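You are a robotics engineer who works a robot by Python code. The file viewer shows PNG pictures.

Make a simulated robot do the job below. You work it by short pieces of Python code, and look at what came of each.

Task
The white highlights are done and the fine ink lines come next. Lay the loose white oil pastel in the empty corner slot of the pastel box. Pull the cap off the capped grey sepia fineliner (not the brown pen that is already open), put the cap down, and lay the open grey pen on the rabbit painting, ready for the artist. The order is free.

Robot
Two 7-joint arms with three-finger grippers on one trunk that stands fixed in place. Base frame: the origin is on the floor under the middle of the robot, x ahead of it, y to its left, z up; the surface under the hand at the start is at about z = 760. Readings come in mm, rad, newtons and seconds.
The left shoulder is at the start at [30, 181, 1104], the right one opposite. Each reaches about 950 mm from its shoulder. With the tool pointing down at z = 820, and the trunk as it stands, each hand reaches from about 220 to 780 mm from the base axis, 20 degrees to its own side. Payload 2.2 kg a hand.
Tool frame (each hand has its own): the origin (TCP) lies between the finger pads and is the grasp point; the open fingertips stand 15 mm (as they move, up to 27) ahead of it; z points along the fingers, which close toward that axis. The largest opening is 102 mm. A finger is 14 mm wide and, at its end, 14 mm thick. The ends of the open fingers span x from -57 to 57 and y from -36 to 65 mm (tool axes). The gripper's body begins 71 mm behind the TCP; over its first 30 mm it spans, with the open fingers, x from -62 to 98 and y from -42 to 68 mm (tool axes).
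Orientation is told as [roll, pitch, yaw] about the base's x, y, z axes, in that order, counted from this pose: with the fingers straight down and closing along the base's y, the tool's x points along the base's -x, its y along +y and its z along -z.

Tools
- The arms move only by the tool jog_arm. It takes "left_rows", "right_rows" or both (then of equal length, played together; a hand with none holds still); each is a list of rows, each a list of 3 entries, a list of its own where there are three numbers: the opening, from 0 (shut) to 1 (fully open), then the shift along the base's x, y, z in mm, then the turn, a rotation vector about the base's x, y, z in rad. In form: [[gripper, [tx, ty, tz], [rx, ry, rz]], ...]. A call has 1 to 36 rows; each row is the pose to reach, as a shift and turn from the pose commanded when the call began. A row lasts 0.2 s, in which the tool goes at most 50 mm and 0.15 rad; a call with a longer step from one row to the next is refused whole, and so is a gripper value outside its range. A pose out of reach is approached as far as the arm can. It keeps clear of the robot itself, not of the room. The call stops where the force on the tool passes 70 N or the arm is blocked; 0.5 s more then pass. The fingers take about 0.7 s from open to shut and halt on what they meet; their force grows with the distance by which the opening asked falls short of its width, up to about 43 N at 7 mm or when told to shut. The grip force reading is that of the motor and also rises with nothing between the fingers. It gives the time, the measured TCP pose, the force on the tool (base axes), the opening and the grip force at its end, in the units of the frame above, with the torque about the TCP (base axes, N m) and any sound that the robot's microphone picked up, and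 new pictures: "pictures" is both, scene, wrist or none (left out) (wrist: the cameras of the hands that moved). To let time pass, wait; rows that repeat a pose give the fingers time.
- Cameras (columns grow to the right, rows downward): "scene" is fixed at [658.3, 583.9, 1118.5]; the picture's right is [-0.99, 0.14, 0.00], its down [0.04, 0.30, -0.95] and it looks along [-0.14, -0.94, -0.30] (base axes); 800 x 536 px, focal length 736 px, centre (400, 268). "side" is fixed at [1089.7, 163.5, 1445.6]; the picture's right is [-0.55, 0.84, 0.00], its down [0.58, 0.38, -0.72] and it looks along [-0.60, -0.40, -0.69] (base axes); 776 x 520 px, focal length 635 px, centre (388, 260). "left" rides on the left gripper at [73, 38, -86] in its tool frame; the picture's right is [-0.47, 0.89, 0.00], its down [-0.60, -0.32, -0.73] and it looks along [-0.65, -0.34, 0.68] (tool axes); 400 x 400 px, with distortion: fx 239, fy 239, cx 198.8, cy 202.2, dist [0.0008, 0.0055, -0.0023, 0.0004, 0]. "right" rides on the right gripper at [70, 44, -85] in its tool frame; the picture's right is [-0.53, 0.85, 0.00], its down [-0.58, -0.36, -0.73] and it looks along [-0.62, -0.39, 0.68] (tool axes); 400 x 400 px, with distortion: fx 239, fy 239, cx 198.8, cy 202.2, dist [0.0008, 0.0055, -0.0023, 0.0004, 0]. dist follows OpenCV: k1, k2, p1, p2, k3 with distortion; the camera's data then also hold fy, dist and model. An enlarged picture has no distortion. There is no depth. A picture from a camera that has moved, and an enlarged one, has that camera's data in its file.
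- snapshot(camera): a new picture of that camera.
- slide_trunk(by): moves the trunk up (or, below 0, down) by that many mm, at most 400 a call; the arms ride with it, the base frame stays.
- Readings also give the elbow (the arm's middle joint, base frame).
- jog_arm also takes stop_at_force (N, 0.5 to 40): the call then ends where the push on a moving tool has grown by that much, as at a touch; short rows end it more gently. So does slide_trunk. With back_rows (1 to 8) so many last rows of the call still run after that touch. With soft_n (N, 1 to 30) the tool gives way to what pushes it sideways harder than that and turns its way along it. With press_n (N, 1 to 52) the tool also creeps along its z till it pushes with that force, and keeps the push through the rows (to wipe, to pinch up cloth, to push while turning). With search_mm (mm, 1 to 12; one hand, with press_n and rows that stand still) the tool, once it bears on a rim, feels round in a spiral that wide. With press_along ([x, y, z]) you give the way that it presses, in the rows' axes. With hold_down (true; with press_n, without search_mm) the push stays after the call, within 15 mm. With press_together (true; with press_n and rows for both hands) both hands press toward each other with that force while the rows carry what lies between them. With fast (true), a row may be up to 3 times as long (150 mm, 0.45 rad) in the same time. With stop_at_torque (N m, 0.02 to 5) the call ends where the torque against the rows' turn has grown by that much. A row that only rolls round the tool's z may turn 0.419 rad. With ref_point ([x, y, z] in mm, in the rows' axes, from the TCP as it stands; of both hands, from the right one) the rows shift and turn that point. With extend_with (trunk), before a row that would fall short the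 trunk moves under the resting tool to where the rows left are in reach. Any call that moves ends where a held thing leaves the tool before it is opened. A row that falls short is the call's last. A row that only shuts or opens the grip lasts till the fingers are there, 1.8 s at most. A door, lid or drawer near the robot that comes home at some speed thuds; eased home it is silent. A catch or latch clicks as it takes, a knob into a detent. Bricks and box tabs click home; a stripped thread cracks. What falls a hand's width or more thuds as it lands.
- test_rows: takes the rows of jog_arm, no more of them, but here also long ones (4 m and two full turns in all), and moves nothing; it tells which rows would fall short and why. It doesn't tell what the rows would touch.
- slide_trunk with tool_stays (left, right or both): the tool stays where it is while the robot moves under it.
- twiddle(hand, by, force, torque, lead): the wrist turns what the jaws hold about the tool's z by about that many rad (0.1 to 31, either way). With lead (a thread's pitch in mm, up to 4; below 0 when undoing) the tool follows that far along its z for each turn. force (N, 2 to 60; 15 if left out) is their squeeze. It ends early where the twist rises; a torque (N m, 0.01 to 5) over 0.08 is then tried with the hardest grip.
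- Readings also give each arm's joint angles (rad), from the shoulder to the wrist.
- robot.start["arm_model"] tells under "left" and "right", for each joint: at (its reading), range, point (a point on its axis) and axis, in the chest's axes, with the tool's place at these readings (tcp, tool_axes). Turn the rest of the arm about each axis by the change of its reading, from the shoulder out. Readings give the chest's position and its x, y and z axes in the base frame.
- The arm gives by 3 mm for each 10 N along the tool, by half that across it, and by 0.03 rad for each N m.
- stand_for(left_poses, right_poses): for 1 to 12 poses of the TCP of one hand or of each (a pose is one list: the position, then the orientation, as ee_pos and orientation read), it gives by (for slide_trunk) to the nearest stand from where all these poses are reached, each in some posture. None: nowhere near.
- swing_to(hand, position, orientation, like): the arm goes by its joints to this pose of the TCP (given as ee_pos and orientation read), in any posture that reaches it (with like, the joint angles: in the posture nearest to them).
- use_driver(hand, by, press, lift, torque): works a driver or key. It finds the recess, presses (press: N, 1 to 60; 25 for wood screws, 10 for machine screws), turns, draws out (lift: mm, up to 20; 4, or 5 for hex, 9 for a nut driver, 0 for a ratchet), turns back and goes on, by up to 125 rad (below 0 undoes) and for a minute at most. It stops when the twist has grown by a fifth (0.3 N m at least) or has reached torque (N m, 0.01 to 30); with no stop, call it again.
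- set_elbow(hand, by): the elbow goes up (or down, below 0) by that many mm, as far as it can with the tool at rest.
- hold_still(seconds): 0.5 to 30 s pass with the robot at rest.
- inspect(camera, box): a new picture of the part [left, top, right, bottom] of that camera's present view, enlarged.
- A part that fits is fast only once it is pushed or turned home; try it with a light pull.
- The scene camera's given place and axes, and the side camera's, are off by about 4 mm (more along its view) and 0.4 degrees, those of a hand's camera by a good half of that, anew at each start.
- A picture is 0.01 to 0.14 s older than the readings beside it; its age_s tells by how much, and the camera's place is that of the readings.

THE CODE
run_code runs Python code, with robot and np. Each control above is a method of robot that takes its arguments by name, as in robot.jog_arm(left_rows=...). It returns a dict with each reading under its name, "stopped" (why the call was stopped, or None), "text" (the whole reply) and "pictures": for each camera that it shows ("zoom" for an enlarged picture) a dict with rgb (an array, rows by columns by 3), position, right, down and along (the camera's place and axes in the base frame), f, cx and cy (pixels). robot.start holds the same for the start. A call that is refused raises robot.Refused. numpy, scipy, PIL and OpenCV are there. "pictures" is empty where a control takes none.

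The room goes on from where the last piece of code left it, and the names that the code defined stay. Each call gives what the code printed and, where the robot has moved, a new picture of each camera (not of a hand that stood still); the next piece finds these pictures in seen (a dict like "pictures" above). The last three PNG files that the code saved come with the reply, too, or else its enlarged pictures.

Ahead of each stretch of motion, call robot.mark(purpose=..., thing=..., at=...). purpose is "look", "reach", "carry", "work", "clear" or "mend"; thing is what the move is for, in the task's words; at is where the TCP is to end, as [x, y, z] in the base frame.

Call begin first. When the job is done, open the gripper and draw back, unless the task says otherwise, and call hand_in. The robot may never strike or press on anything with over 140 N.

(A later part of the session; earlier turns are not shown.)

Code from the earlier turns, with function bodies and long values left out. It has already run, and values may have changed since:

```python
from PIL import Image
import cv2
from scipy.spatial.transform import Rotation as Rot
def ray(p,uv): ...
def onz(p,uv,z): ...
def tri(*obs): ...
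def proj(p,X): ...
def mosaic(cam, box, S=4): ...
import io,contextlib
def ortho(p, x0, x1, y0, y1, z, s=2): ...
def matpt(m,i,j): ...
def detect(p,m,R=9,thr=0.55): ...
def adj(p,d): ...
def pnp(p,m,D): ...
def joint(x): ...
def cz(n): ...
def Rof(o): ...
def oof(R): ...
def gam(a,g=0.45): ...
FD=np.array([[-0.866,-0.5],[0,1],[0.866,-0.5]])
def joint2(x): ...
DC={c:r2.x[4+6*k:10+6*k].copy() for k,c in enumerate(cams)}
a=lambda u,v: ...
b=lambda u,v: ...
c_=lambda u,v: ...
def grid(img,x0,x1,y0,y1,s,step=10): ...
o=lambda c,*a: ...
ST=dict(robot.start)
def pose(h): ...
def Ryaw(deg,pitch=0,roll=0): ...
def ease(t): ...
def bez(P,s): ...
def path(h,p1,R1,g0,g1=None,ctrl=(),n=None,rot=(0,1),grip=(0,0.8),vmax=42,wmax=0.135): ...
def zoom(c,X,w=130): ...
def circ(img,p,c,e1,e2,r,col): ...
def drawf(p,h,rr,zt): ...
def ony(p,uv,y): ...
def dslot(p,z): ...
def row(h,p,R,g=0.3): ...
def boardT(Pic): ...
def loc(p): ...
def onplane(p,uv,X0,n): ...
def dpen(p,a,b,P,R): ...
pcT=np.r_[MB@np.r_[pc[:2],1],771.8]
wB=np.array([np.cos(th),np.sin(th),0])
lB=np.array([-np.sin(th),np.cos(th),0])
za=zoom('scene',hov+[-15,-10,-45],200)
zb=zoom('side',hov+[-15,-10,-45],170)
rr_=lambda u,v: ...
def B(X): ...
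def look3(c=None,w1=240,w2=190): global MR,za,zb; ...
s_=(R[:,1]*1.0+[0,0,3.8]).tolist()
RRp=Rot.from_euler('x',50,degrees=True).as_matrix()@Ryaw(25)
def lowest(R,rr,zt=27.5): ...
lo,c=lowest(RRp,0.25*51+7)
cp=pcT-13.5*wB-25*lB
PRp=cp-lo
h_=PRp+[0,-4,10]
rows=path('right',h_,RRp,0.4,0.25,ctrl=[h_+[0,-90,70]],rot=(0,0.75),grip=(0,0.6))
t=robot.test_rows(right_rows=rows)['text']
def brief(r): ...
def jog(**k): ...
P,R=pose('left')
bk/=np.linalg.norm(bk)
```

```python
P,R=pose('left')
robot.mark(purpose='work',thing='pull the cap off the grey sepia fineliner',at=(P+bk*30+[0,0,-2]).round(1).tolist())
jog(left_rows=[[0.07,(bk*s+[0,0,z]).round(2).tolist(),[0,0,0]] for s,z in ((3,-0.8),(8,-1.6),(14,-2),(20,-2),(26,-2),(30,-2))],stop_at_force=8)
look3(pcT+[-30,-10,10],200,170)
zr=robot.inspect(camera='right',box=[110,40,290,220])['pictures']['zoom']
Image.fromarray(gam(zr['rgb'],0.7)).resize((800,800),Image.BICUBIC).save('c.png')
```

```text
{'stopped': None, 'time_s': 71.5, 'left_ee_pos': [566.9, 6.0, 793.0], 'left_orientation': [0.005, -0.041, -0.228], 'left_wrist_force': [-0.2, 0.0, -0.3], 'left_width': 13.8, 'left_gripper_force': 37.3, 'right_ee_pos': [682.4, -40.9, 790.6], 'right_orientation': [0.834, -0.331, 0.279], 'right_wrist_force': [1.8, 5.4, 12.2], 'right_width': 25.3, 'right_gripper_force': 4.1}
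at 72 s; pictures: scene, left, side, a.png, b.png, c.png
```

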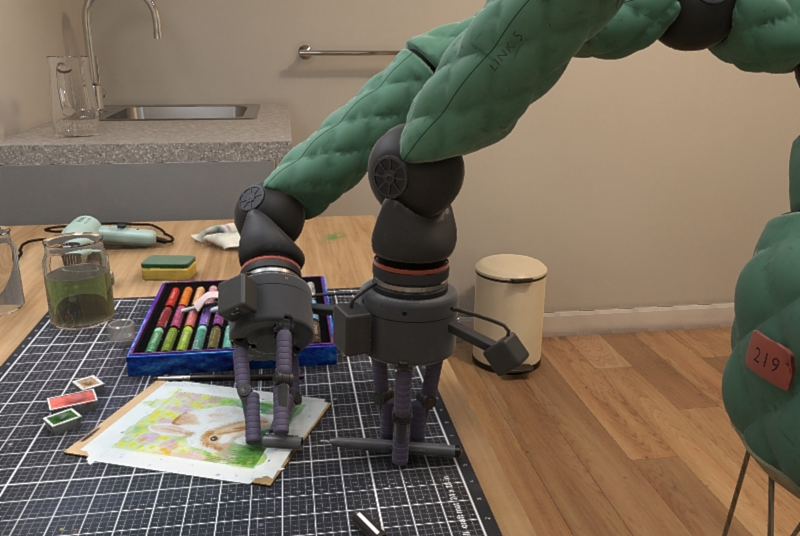

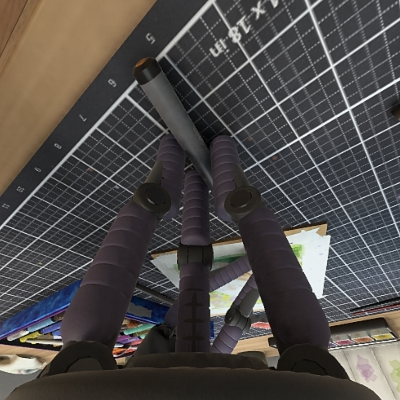

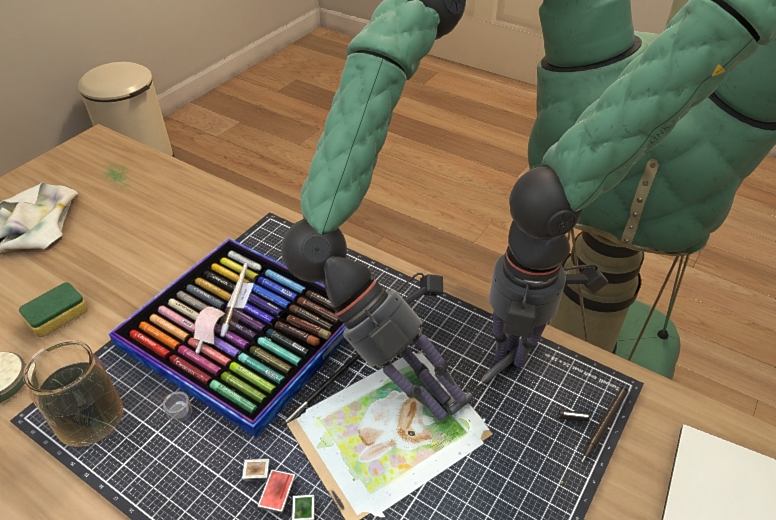

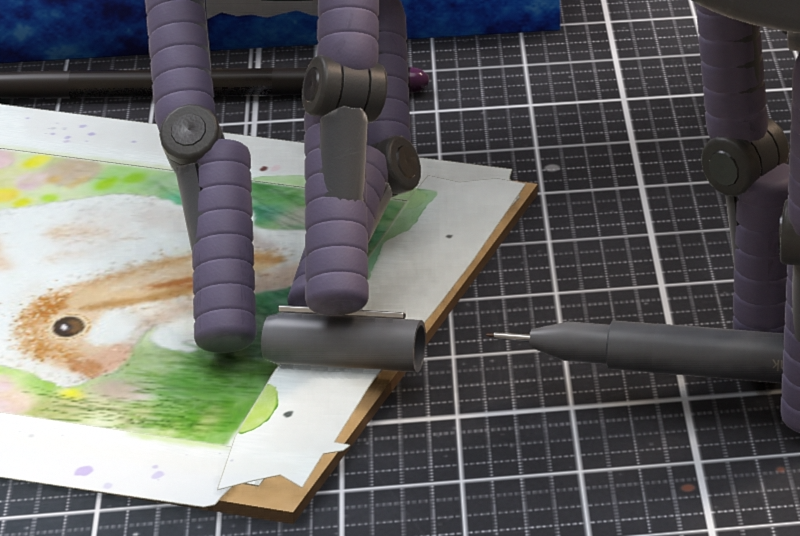

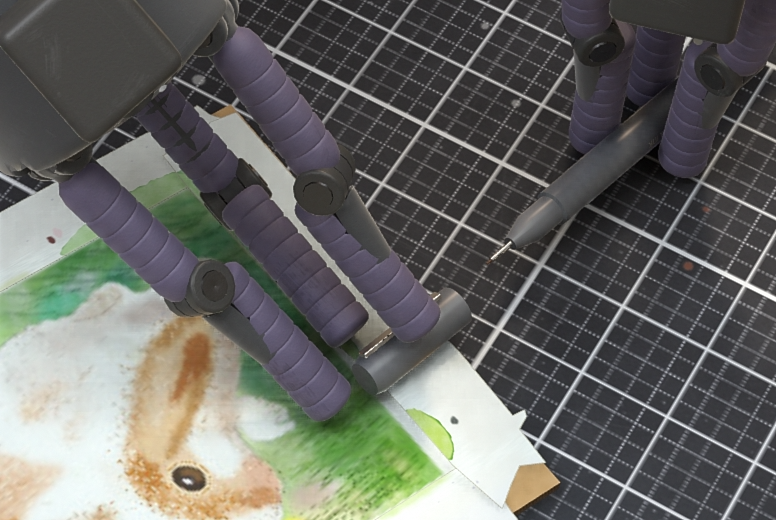

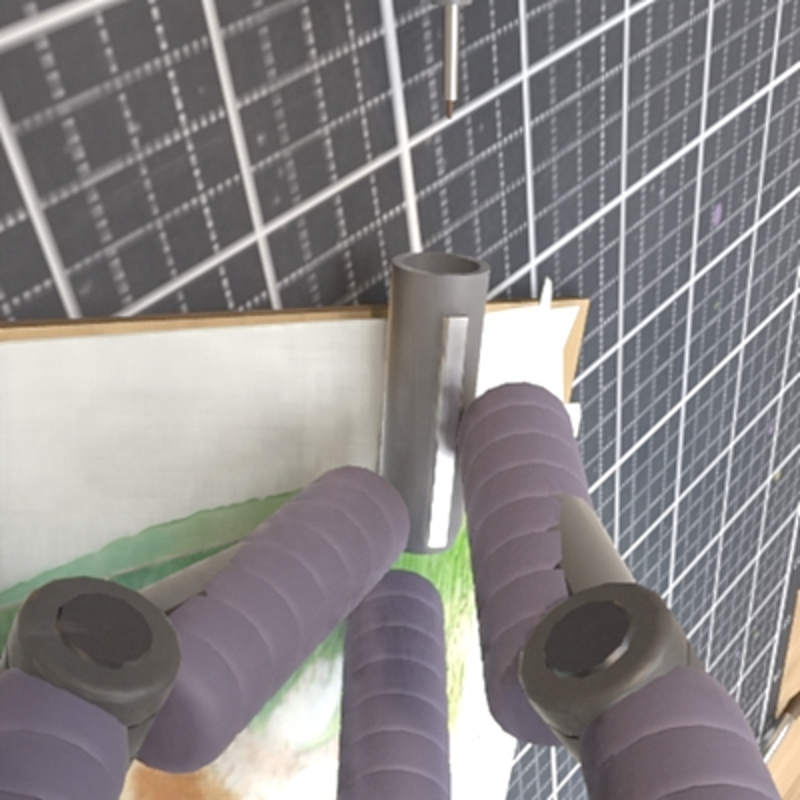

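```python
P,R=pose('right')
robot.mark(purpose='clear',thing='cap and tape strip',at=(P+[-4,-6,22]).round(1).tolist())
jog(right_rows=[[0.25,s,[0,0,0]] for s in ([-1,-1,3],[-2.5,-2.5,8],[-3.5,-3.5,13],[-4,-5,18],[-4,-6,22])])
look3(pcT+[-15,-20,10],200,170)
zr=robot.inspect(camera='right',box=[60,40,280,260])['pictures']['zoom']
Image.fromarray(gam(zr['rgb'],0.8)).resize((800,800),Image.BICUBIC).save('c.png')
```

```text
{'stopped': None, 'time_s': 72.9, 'left_ee_pos': [566.9, 5.7, 792.6], 'left_orientation': [0.006, -0.039, -0.228], 'left_wrist_force': [0.2, -0.6, 0.1], 'left_width': 13.8, 'left_gripper_force': 36.6, 'right_ee_pos': [675.4, -47.0, 805.1], 'right_orientation': [0.824, -0.325, 0.286], 'right_wrist_force': [-0.6, 0.0, -0.1], 'right_width': 23.5, 'right_gripper_force': 0.1}
at 73 s; pictures: scene, right, side, a.png, b.png, c.png
```

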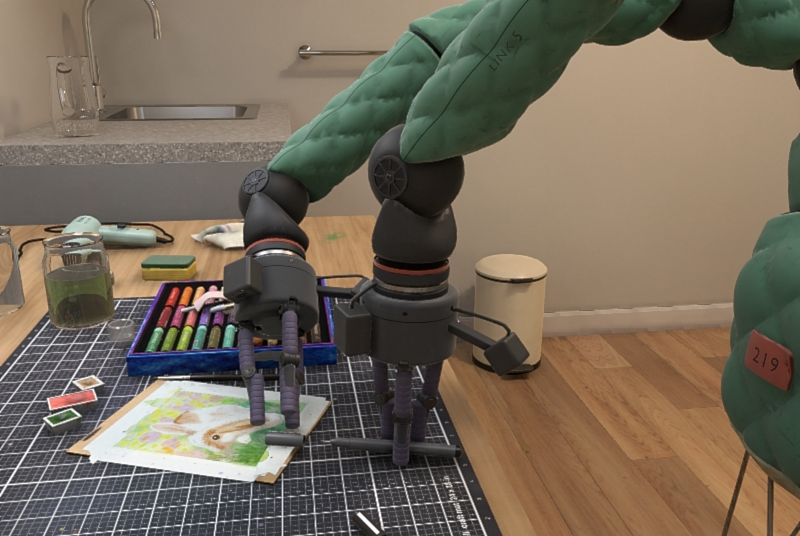

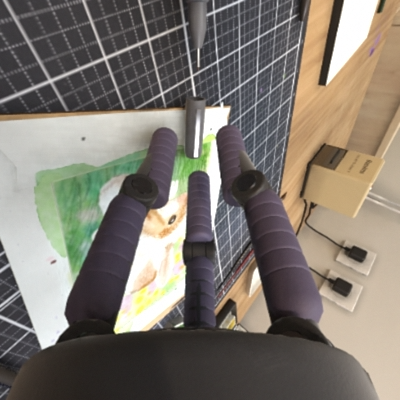

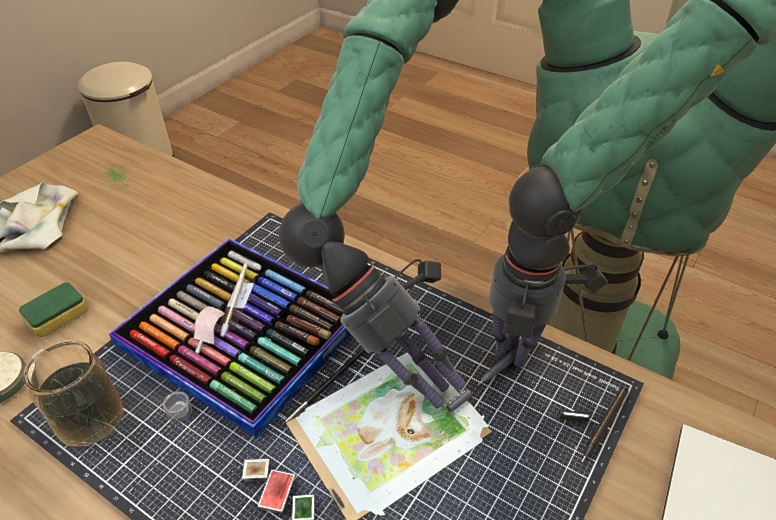

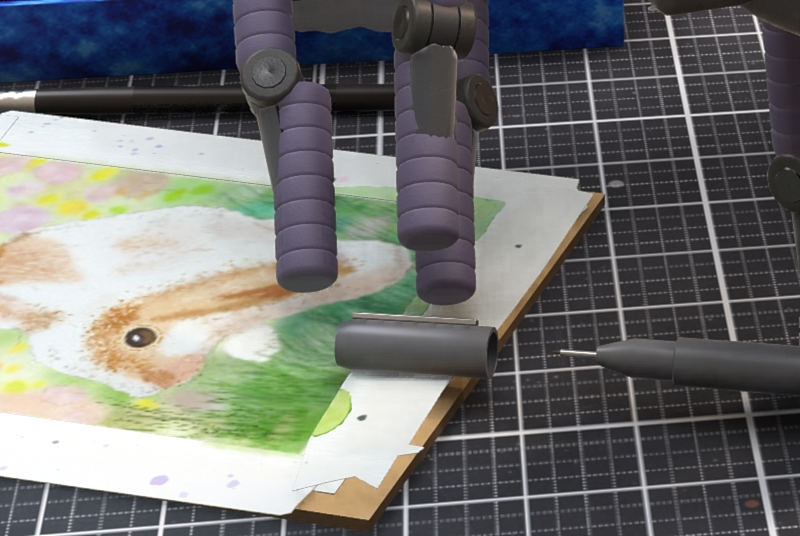

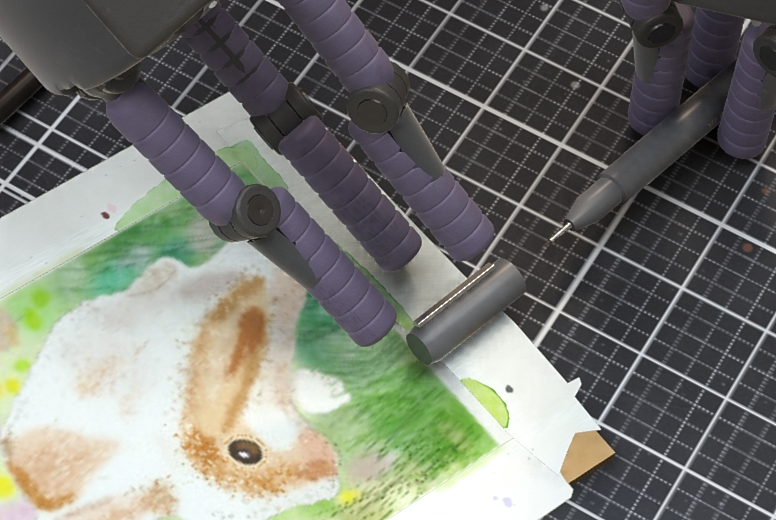

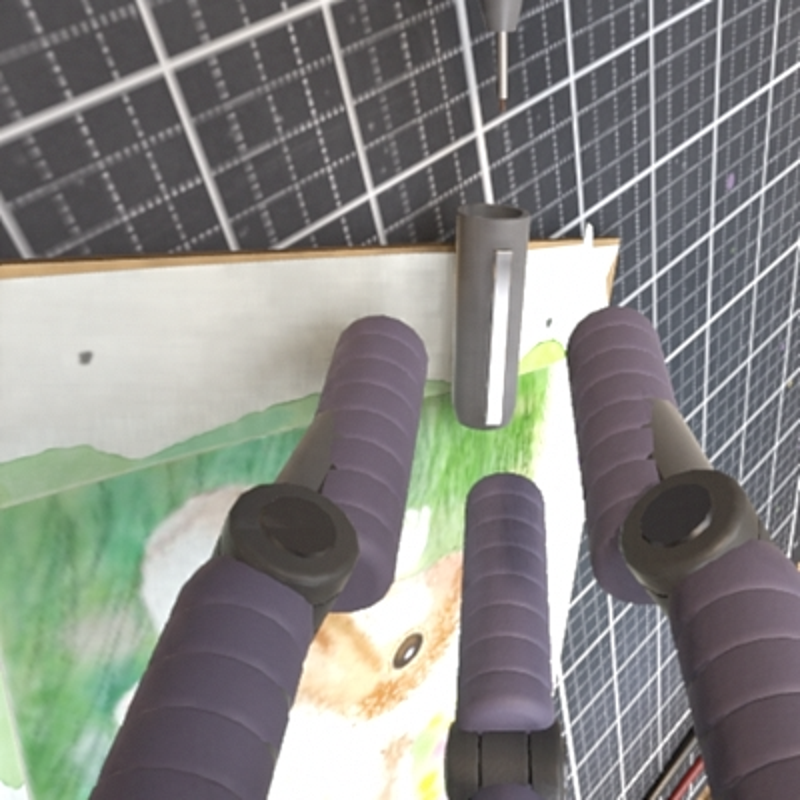

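```python
import time
print('cap ends',tri((za,(337,344)),(zb,(419,347))),tri((za,(491,353)),(zb,(513,274))))
for k,a_,b_ in (('short far',(293,491),(562,472)),('spot',(362,418),(509,389))):
    X,e=tri((za,a_),(zb,b_)); print(k,B(X),e)
z1=zoom('side',pcT+[-12,5,3],100)
time.sleep(2.5)
with contextlib.redirect_stdout(io.StringIO()):
    MS=adj(mosaic('side',[200,200,776,520],4),DC['side'])
MB=boardT(MS)
z2=zoom('side',pcT+[-12,5,3],100)
Image.fromarray(np.hstack([z1['rgb'],z2['rgb']])).save('a.png')
print(robot.snapshot(camera='side')['text'])
```

```text
cap ends (array([687.2, -20. , 774.8]), [0.6, 0.6]) (array([653.1, -10. , 775.4]), [0.4, 0.4])
short far [-11.7  45.1 768.3] [0.4, 0.4]
spot [-14.9  18.4 770.1] [0.0, 0.0]
board: inliers 627 turn -11.9 shift [  0.5 -17.9]
taken
at 73 s; pictures: a.png
```

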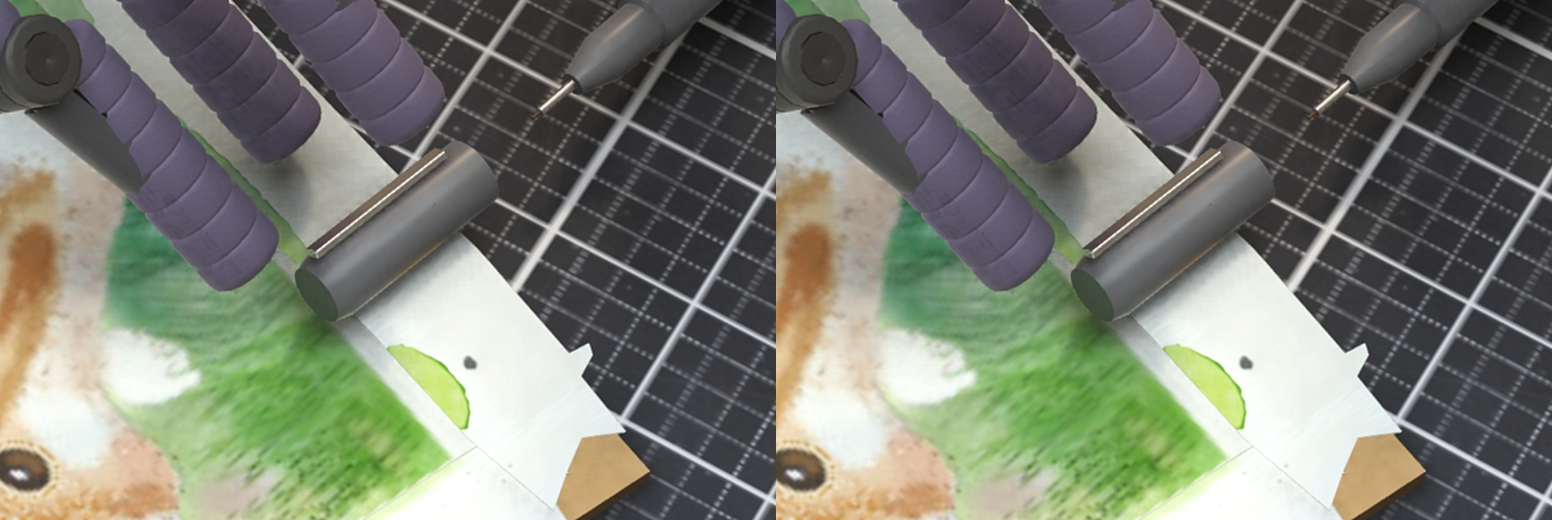

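```python
with contextlib.redirect_stdout(io.StringIO()):
    MR=mosaic('right',[0,0,400,400],4); ML=mosaic('left',[0,0,400,400],4)
    z1=zoom('scene',[660,-45,772],70); z2=zoom('side',[660,-45,772],70)
Image.fromarray(np.hstack([z1['rgb'][:520],z2['rgb']])).save('a.png')
Image.fromarray(gam(ML['rgb'][850:1250,550:1350],0.8)).resize((1600,800),Image.BICUBIC).save('b.png')
Image.fromarray(MR['rgb'][300:900,100:1000]).resize((1350,900),Image.BICUBIC).save('c.png')
```

```text
at 73 s; pictures: a.png, b.png, c.png
```

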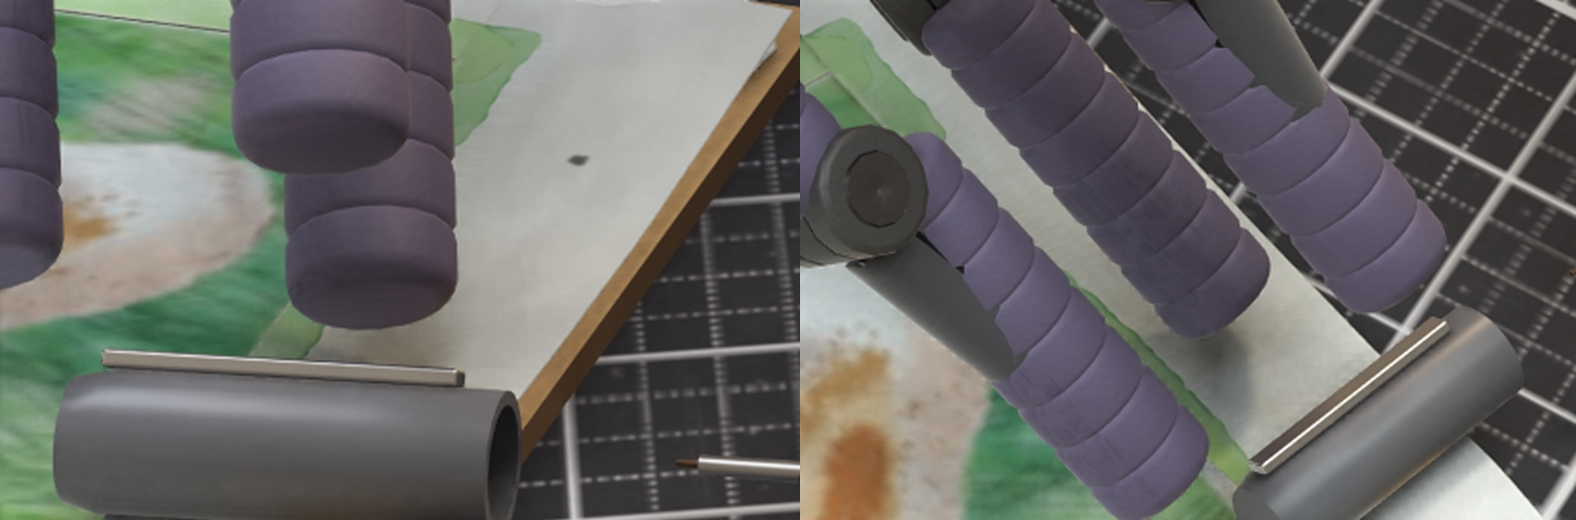

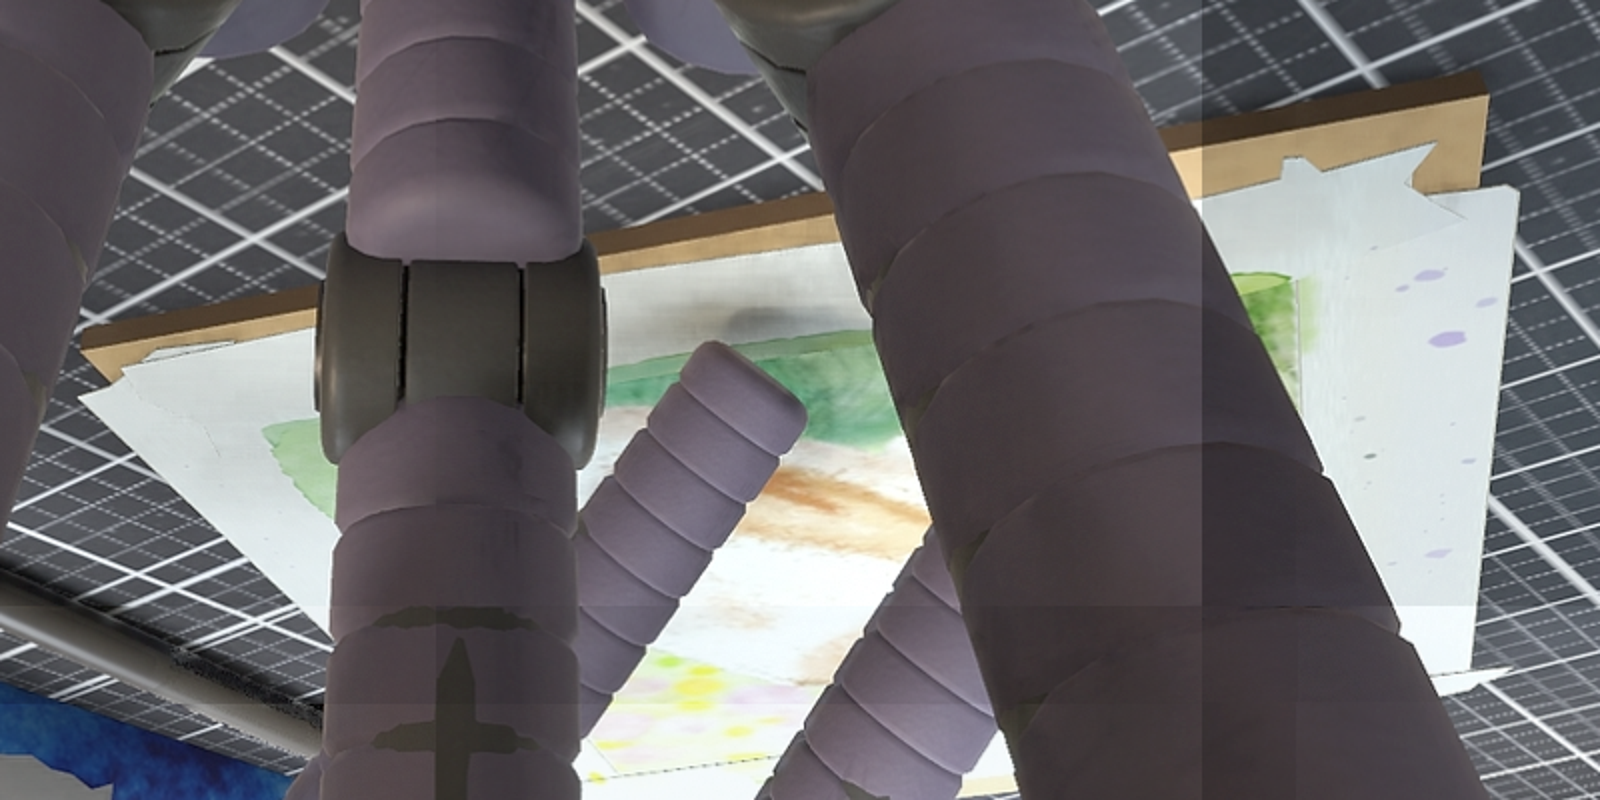

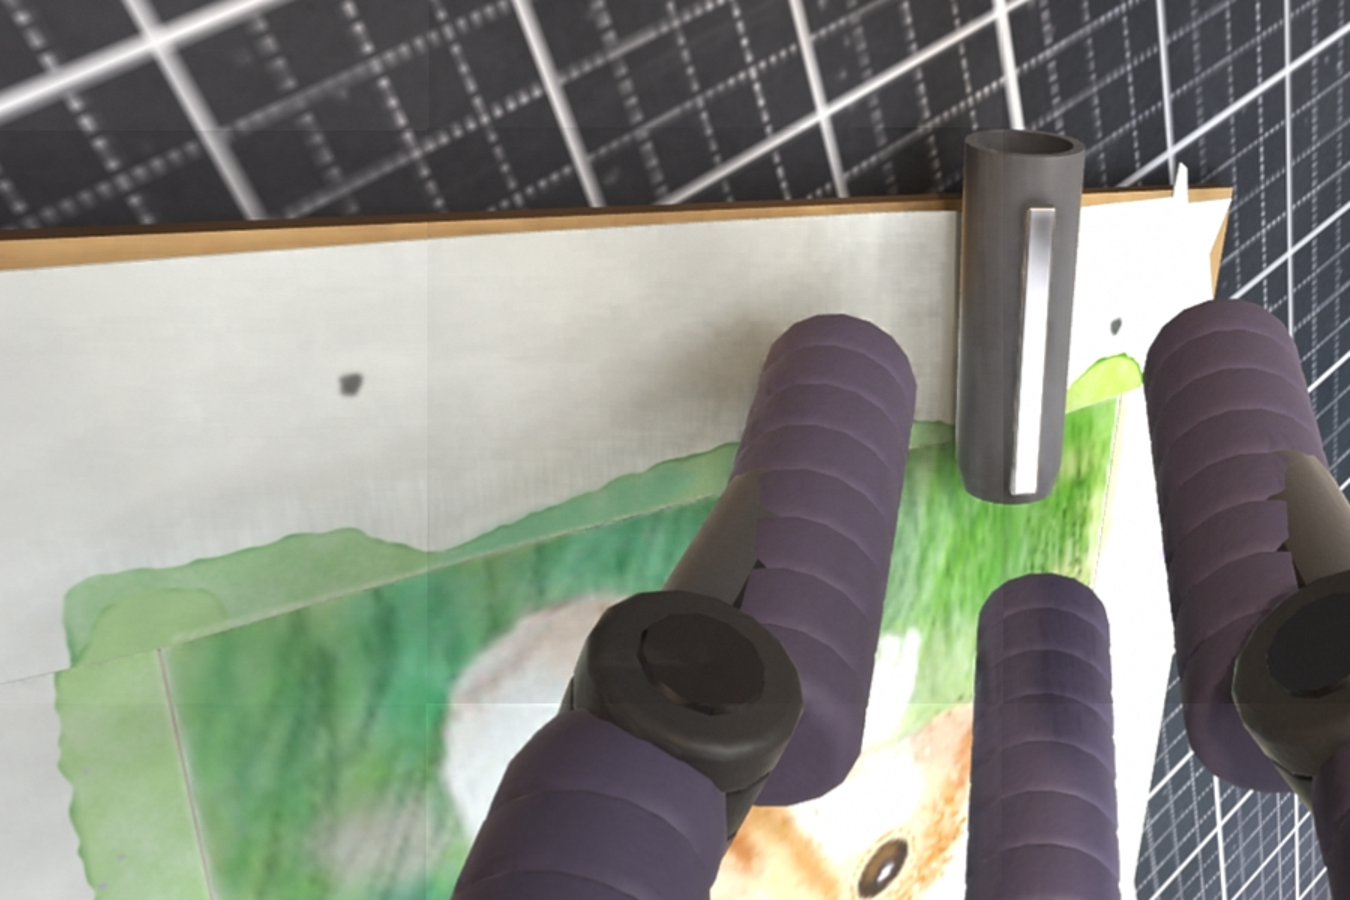

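```python
def spheres(h,P,R,rr,pen=False):
    L=[]
    for f in FD:
        for z in np.arange(-20,21,5): L.append([*(f*rr),z,7])
        for a in np.arange(0,6.28,0.52): L.append([f[0]*rr+5*np.cos(a),f[1]*rr+5*np.sin(a),25,2])
        L.append([*(f*(rr+8)),-20,11])
        for t in np.linspace(0,1,8): L.append([*(f*((rr+6)*(1-t)+27*t)),-20-51*t,9])
    for z in np.arange(-77,-150,-10):
        for a in np.arange(0,6.28,0.26): L.append([36*np.cos(a),36*np.sin(a),z,7])
    L.append([-45,0,-92,28]); L.append([*( [76,40] if h=='left' else [73,46]),-92,25]); L.append([0,0,-230,48])
    if pen:
        for x in np.arange(-70,54,4): L.append([x,3.7,20,5.3])
    L=np.array(L,float); return P+L[:,:3]@R.T,L[:,3]
def gap(A,Bb):
    d=np.linalg.norm(A[0][:,None]-Bb[0][None],axis=2)-A[1][:,None]-Bb[1][None]; return round(float(d.min()),1)
def along(h,rows):
    P,R=pose(h); return [(P+np.array(q[1]),Rot.from_rotvec(q[2]).as_matrix()@R,max(q[0]*51+7,8.1)) for q in rows]
cA=np.array([687.2,-20,774.8]); cB=np.array([653.1,-10,775.4]); cd=(cB-cA); cd[2]=0; cd/=np.linalg.norm(cd)
capS=(np.linspace(cA,cB,8),np.full(8,7.))
RLp=Ryaw(0,0,-55); loL,_=lowest(RLp,15.3,26.3)
pin=pcT-19*wB+37*lB; pin[2]=766; PLp=pin-loL; print(pin,PLp)
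RRq=Rot.from_rotvec(-cd*np.radians(6)).as_matrix()@Ryaw(13.7); print(RRq[:,2])
tip0=cA-cd*16; tip0[2]=770.0
PRq=tip0-27*RRq[:,2]; hovR=PRq+[0,-14,32]
rowsR=path('right',hovR,RRq,0.25,0.04,ctrl=[pose('right')[0]+[0,-8,40]],rot=(0.15,1),grip=(0.2,0.9))
rowsL=path('left',PLp+[0,3,9],RLp,0.07,ctrl=[pose('left')[0]+[-5,15,55],PLp+[-10,25,45]],rot=(0.1,0.8))
SL0=spheres('left',*pose('left'),15.3,True); SLp=spheres('left',PLp,RLp,15.3,True); SRh=spheres('right',hovR,RRq,9)
print('R path',[(gap(spheres('right',*q),SL0),gap(spheres('right',*q),capS)) for q in along('right',rowsR)])
print('L path',[(gap(s,SRh),gap(s,capS),round((s[0][:,2]-s[1]).min())) for s in [spheres('left',q[0],q[1],15.3,True) for q in along('left',rowsL)]])
print('push',[gap(spheres('right',PRq+cd*s,RRq,9),SLp) for s in range(0,65,6)])
print('cam low',SLp[0][-33],)
print(robot.test_rows(right_rows=rowsR)['text'])
print(robot.test_rows(right_rows=[row('right',hovR,RRq,0.04)]*2+[row('right',PRq,RRq,0.04),row('right',PRq+cd*55,RRq,0.04)],left_rows=[[0.07,[0,0,0],[0,0,0]]]+[row('left',PLp,RLp,0.07)]*3)['text'])
```

```text
[685.81823834  23.53657333 766.        ] [685.81823834  32.28951757 799.35215086]
[ 0.02941478  0.10030439 -0.9945219 ]
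R path [(31.4, 9.0), (34.7, 14.8), (40.5, 21.8), (32.7, 27.9), (21.5, 31.4), (10.3, 30.6), (2.1, 27.4), (-7.1, 24.5), (-12.5, 23.3)]
L path [(-14.3, 5.0, 768), (-15.8, 7.6, 775), (-10.3, 12.9, 782), (3.9, 20.8, 790), (14.5, 30.8, 796), (28.3, 38.7, 800), (42.0, 41.8, 801), (46.1, 43.0, 798), (41.0, 40.1, 794), (36.5, 36.1, 788), (32.8, 30.3, 782), (29.8, 25.7, 777), (28.7, 23.8, 775)]
push [13.7, 12.5, 12.4, 10.5, 7.4, 5.5, 4.9, 6.0, 9.0, 7.7, 6.0]
cam low [609.81823834 130.5945631  819.35510124]
every row is in reach
every row is in reach
at 73 s; pictures: scene, side
```

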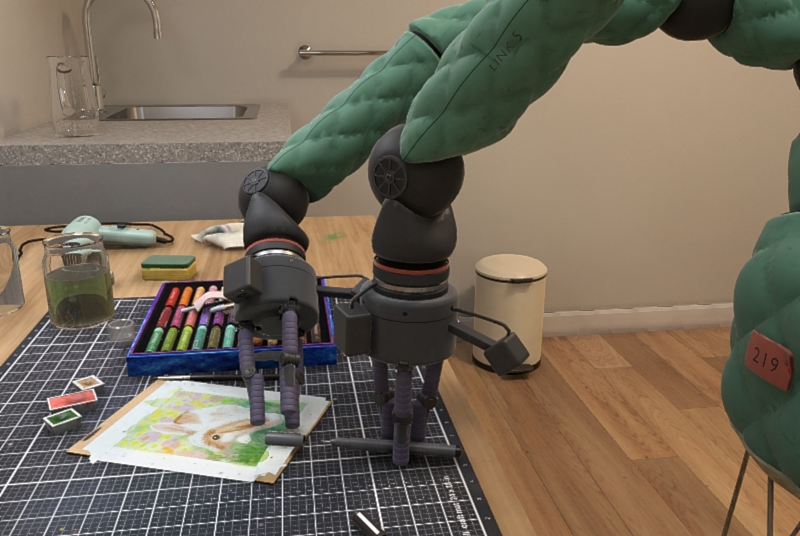

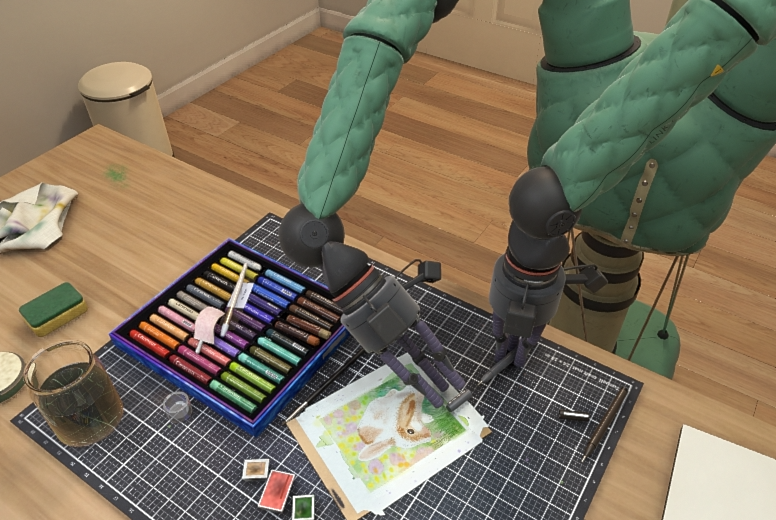

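```python
cm=(cA+cB)/2; cm[2]=772.5
for pw,pl,yawL,rollL in ((-19,37,0,-55),(-15,39,0,-55),(-14,39,-5,-55),(-14,39,-6,-58),(-22,38,-6,-58)):
    RL_=Ryaw(yawL,0,rollL); lo_,_=lowest(RL_,15.3,26.3); pin_=pcT+pw*wB+pl*lB; pin_[2]=766; S_=spheres('left',pin_-lo_,RL_,15.3,True)
    out=[]
    for yawR in (-16.3,163.7):
        Rg=Rot.from_rotvec(-cd*np.radians(4)).as_matrix()@Ryaw(yawR); Pg=cm-Rg@np.array([0,4.2,23.8])
        out.append([gap(spheres('right',Pg,Rg,19.5),S_)]+[gap(spheres('right',Pg+cd*s-lB*s*0.3,Rg,16.5),S_) for s in (0,8,16,24,36)])
    print(pw,pl,yawL,rollL,out,'low',np.sort(S_[0][:,2]-S_[1])[[0]],robot.test_rows(left_rows=[row('left',pin_-lo_,RL_,0.07)])['text'][:90])
```

```text
-19 37 0 -55 [[-2.1, 0.5, 2.1, 7.2, 9.5, 9.5], [2.5, 1.9, 4.9, 4.4, 5.5, 10.8]] low [766.38419216] every row is in reach
-15 39 0 -55 [[-1.8, 1.1, 4.4, 9.8, 9.8, 10.4], [3.7, 5.8, 4.5, 5.5, 6.8, 13.5]] low [766.38419216] every row is in reach
-14 39 -5 -55 [[-0.9, 2.0, 5.1, 11.1, 13.0, 14.4], [6.1, 5.9, 5.3, 6.3, 10.1, 16.8]] low [766.38419216] every row is in reach
-14 39 -6 -58 [[0.7, 3.6, 6.6, 12.2, 14.8, 16.2], [7.5, 6.9, 7.1, 8.1, 11.6, 18.4]] low [766.38523836] every row is in reach
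-22 38 -6 -58 [[3.2, 5.9, 6.1, 9.0, 14.3, 17.5], [3.0, 3.9, 9.0, 9.3, 10.5, 16.5]] low [766.38523836] every row is in reach
at 73 s; pictures: scene, side
```

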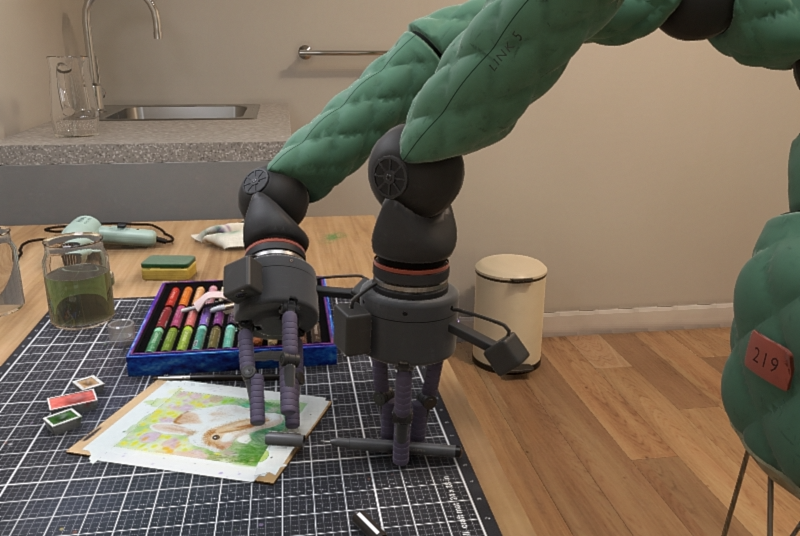

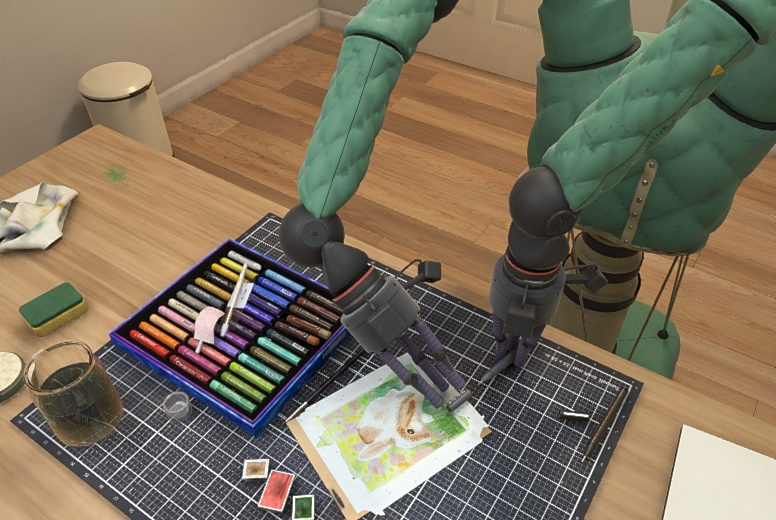

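```python
A=(630,720,-50,50,768.5,8); img=grid(ortho(MS,*A),*A[:4],8)
Rg=Rot.from_rotvec(-cd*np.radians(3)).as_matrix()@Ryaw(-16.3); Pg=cm-Rg@np.array([0,4.2,23.8])
for pw,pl,yawL,rollL in ((-24,35.5,-8,-58),(-25,36,-8,-60),(-24,35.5,-11,-60),(-24,35.5,-14,-60)):
    RL_=Ryaw(yawL,0,rollL); lo_,_=lowest(RL_,15.3,26.3); pin_=pcT+pw*wB+pl*lB; pin_[2]=766; S_=spheres('left',pin_-lo_,RL_,15.3,True)
    out=[gap(spheres('right',Pg+[0,0,z],Rg,19.5),S_) for z in (25,15,8,0)]+[gap(spheres('right',Pg+cd*s-lB*s*0.3,Rg,16.5),S_) for s in (0,8,16,24,36)]
    zz=S_[0][:,2]-S_[1]
    print(pw,pl,yawL,rollL,out,'knuckle',zz[31+22].round(1),'body',zz[93:-34].min().round(1),'cam',zz[-33].round(1),robot.test_rows(left_rows=[row('left',pin_-lo_,RL_,0.07)])['text'][:90])
    cv2.circle(img,(int((50-pin_[1])*8),int((720-pin_[0])*8)),4,(255,0,0),-1)
Image.fromarray(img).save('a.png')
```

```text
-24 35.5 -8 -58 [2.6, 2.3, 2.6, 2.9, 5.4, 4.1, 6.4, 11.2, 17.1] knuckle 778.7 body 802.1 cam 788.7 every row is in reach
-25 36 -8 -60 [4.4, 4.3, 4.5, 4.9, 7.3, 6.0, 7.8, 12.2, 18.5] knuckle 777.3 body 798.8 cam 784.8 every row is in reach
-24 35.5 -11 -60 [4.2, 4.0, 4.2, 4.6, 7.1, 6.0, 7.9, 12.4, 20.0] knuckle 777.3 body 798.8 cam 784.8 every row is in reach
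-24 35.5 -14 -60 [5.0, 4.9, 5.0, 5.5, 7.9, 6.7, 8.6, 12.9, 21.3] knuckle 777.3 body 798.8 cam 784.8 every row is in reach
at 73 s; pictures: scene, side, a.png
```

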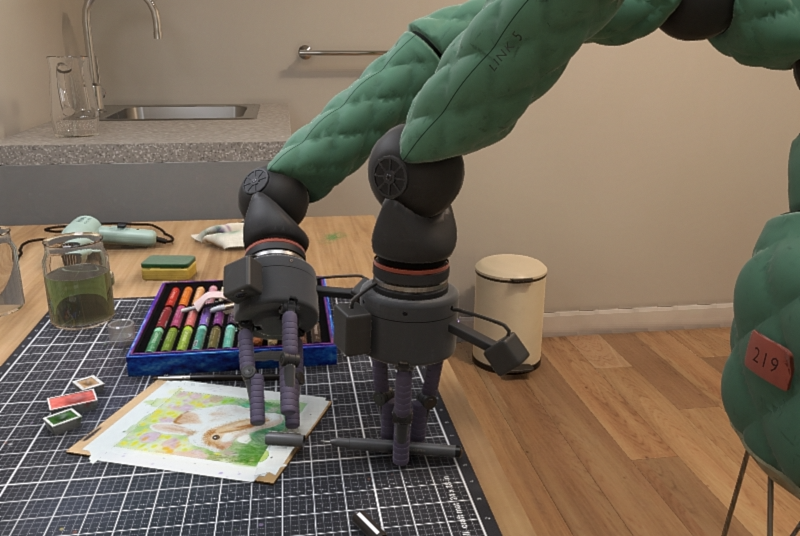

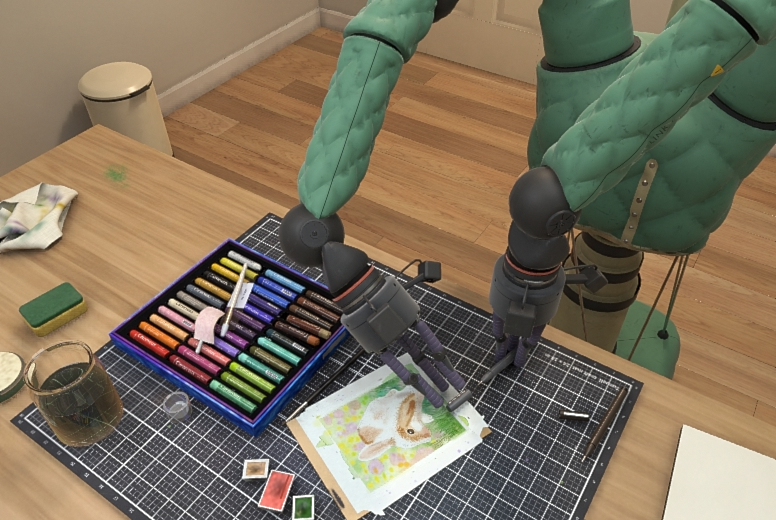

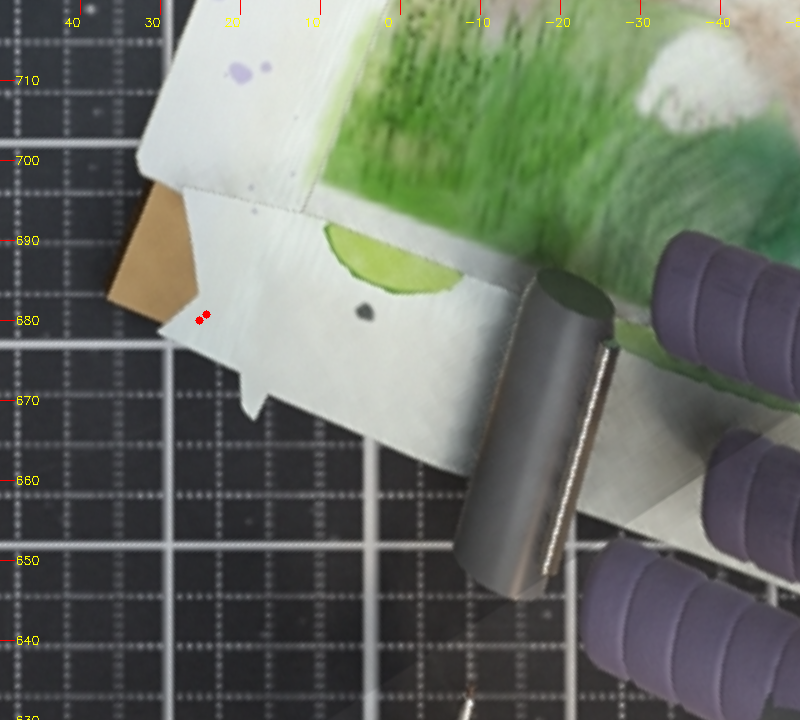

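```python
RLp=Ryaw(-12,0,-59); loL,_=lowest(RLp,15.3,26.3); pin=np.array([681.3,21.5,766]); PLp=pin-loL
hovR=Pg+[-3,-12,30]
rowsR=path('right',hovR,Rg,0.25,0.25,ctrl=[pose('right')[0]+[0,-15,35]],rot=(0.42,1),n=16)
rowsL=path('left',PLp+[0,2,9],RLp,0.07,ctrl=[pose('left')[0]+[-10,20,55],PLp+[-10,25,45]],rot=(0.05,0.75),n=16)
obst=(np.vstack([np.linspace([535,149,767.5],[660,141,767.5],20),np.linspace([598,126,767.5],[613,95,767.5],6)]),np.full(26,7.))
G=[]
for a_,b_ in zip(along('left',rowsL),along('right',rowsR)):
    sl=spheres('left',a_[0],a_[1],15.3,True); sr=spheres('right',*b_)
    G.append((gap(sl,sr),gap(sl,capS),gap(sr,capS),gap(sl,obst),round((sl[0][:,2]-sl[1]).min())))
print(G)
t=robot.test_rows(left_rows=rowsL,right_rows=rowsR)['text']; print(t)
if t.startswith('every') and min(g[0] for g in G)>10:
    robot.mark(purpose='mend',thing='hold the tape strip down to free the cap',at=PLp.round(1).tolist())
    jog(left_rows=rowsL,right_rows=rowsR)
    look3(pcT+[-10,15,15],200,170)
```

```text
[(30.8, 5.0, 7.4, 71.3, 767), (30.2, 6.8, 9.6, 71.4, 771), (29.0, 10.0, 12.7, 71.0, 777), (26.5, 14.2, 16.2, 69.5, 783), (23.4, 19.3, 19.7, 66.8, 789), (21.2, 25.8, 22.9, 62.9, 795), (21.9, 32.6, 25.4, 58.7, 798), (25.3, 37.9, 26.9, 56.0, 800), (27.8, 41.2, 27.6, 55.8, 800), (21.8, 41.0, 27.6, 58.0, 798), (18.7, 39.1, 26.9, 47.0, 794), (17.5, 36.6, 25.7, 36.6, 790), (16.3, 34.1, 24.4, 31.1, 785), (15.1, 30.3, 21.4, 26.1, 780), (13.1, 27.2, 19.1, 22.7, 777), (13.2, 26.0, 17.8, 21.5, 775)]
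every row is in reach
{'stopped': None, 'time_s': 77.4, 'left_ee_pos': [682.2, 35.0, 807.7], 'left_orientation': [-1.035, 0.001, -0.211], 'left_wrist_force': [0.4, -0.2, -0.1], 'left_width': 14.5, 'left_gripper_force': 37.7, 'right_ee_pos': [665.0, -33.0, 827.3], 'right_orientation': [0.053, -0.005, -0.279], 'right_wrist_force': [-0.1, -0.9, 0.1], 'right_width': 23.5, 'right_gripper_force': 0.1}
at 77 s; pictures: scene, right, left, side, a.png, b.png
```

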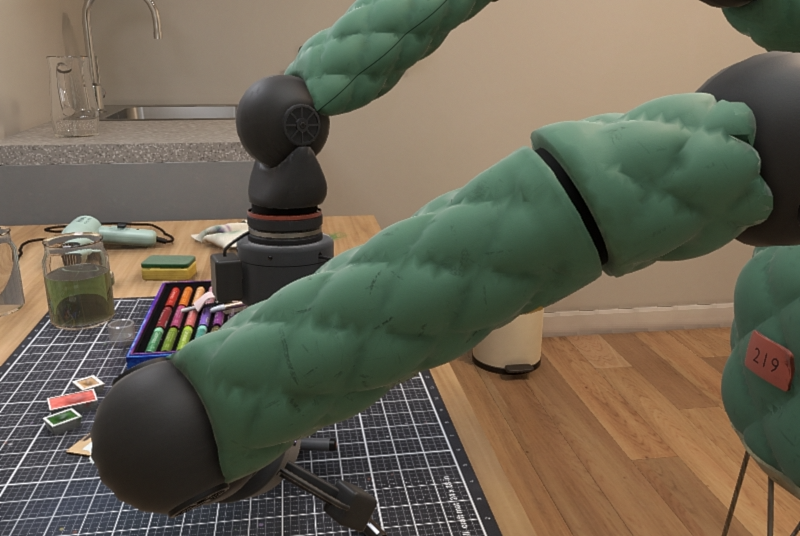

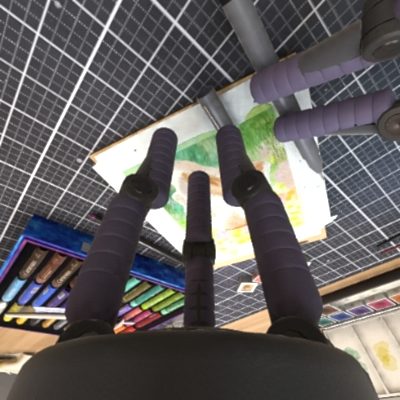

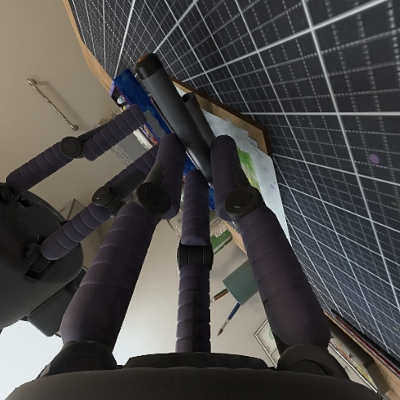

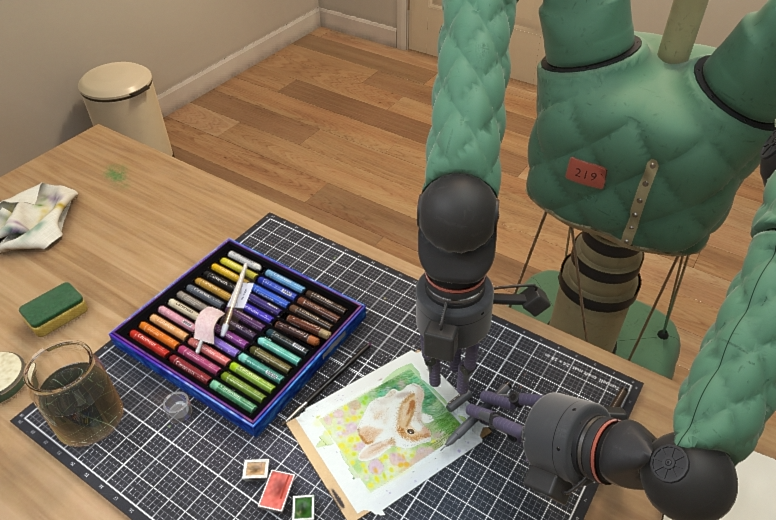

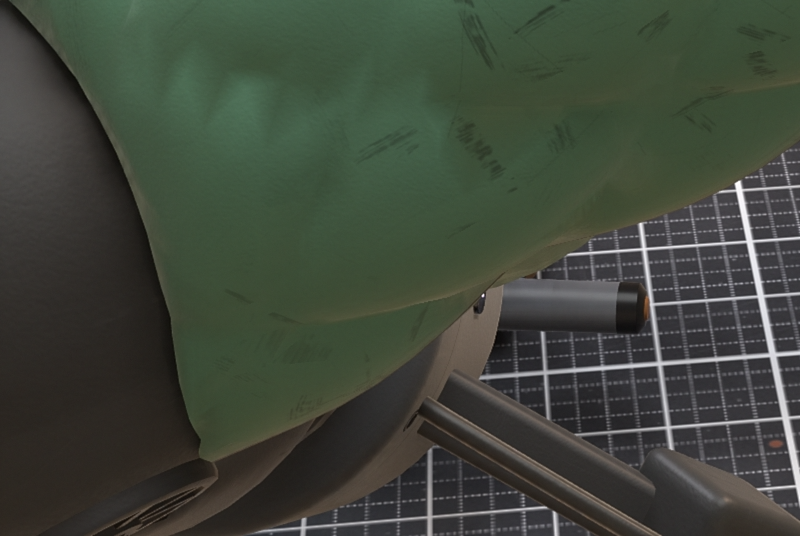

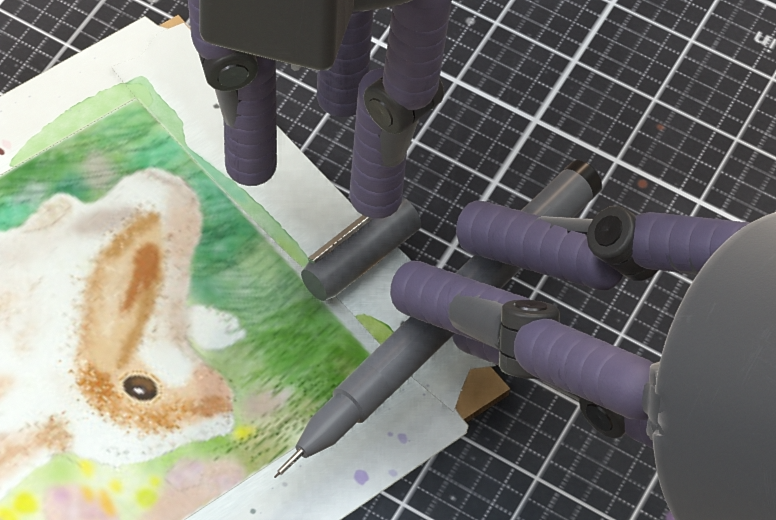

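```python
with contextlib.redirect_stdout(io.StringIO()):
    MR=mosaic('right',[0,0,400,400],4); ML=mosaic('left',[0,0,400,400],4)
MRc,dR=loc(MR)
P,R=pose('left')
X,e=tri((za,(647,308)),(zb,(588,170))); print('back',X,e,R.T@(X-P))
img=drawf(MRc,'left',15.3,26.3)
circ(img,MRc,pin,np.array([1,0,0]),np.array([0,1,0]),1.5,(255,0,0))
Image.fromarray(img[0:900,550:1550]).save('a.png')
Image.fromarray(gam(ML['rgb'][200:1100,400:1400],0.6)).save('b.png')
Image.fromarray(drawf(zb,'left',15.3,26.3)).save('c.png')
```

```text
loc 51 0.16 [ 2.2 -0.6  1.8] [-0.17  0.12 -0.07]
back [625.9  28.7 792. ] [0.2, 0.2] [53.71619151  4.38126266 23.47861383]
at 77 s; pictures: a.png, b.png, c.png
```

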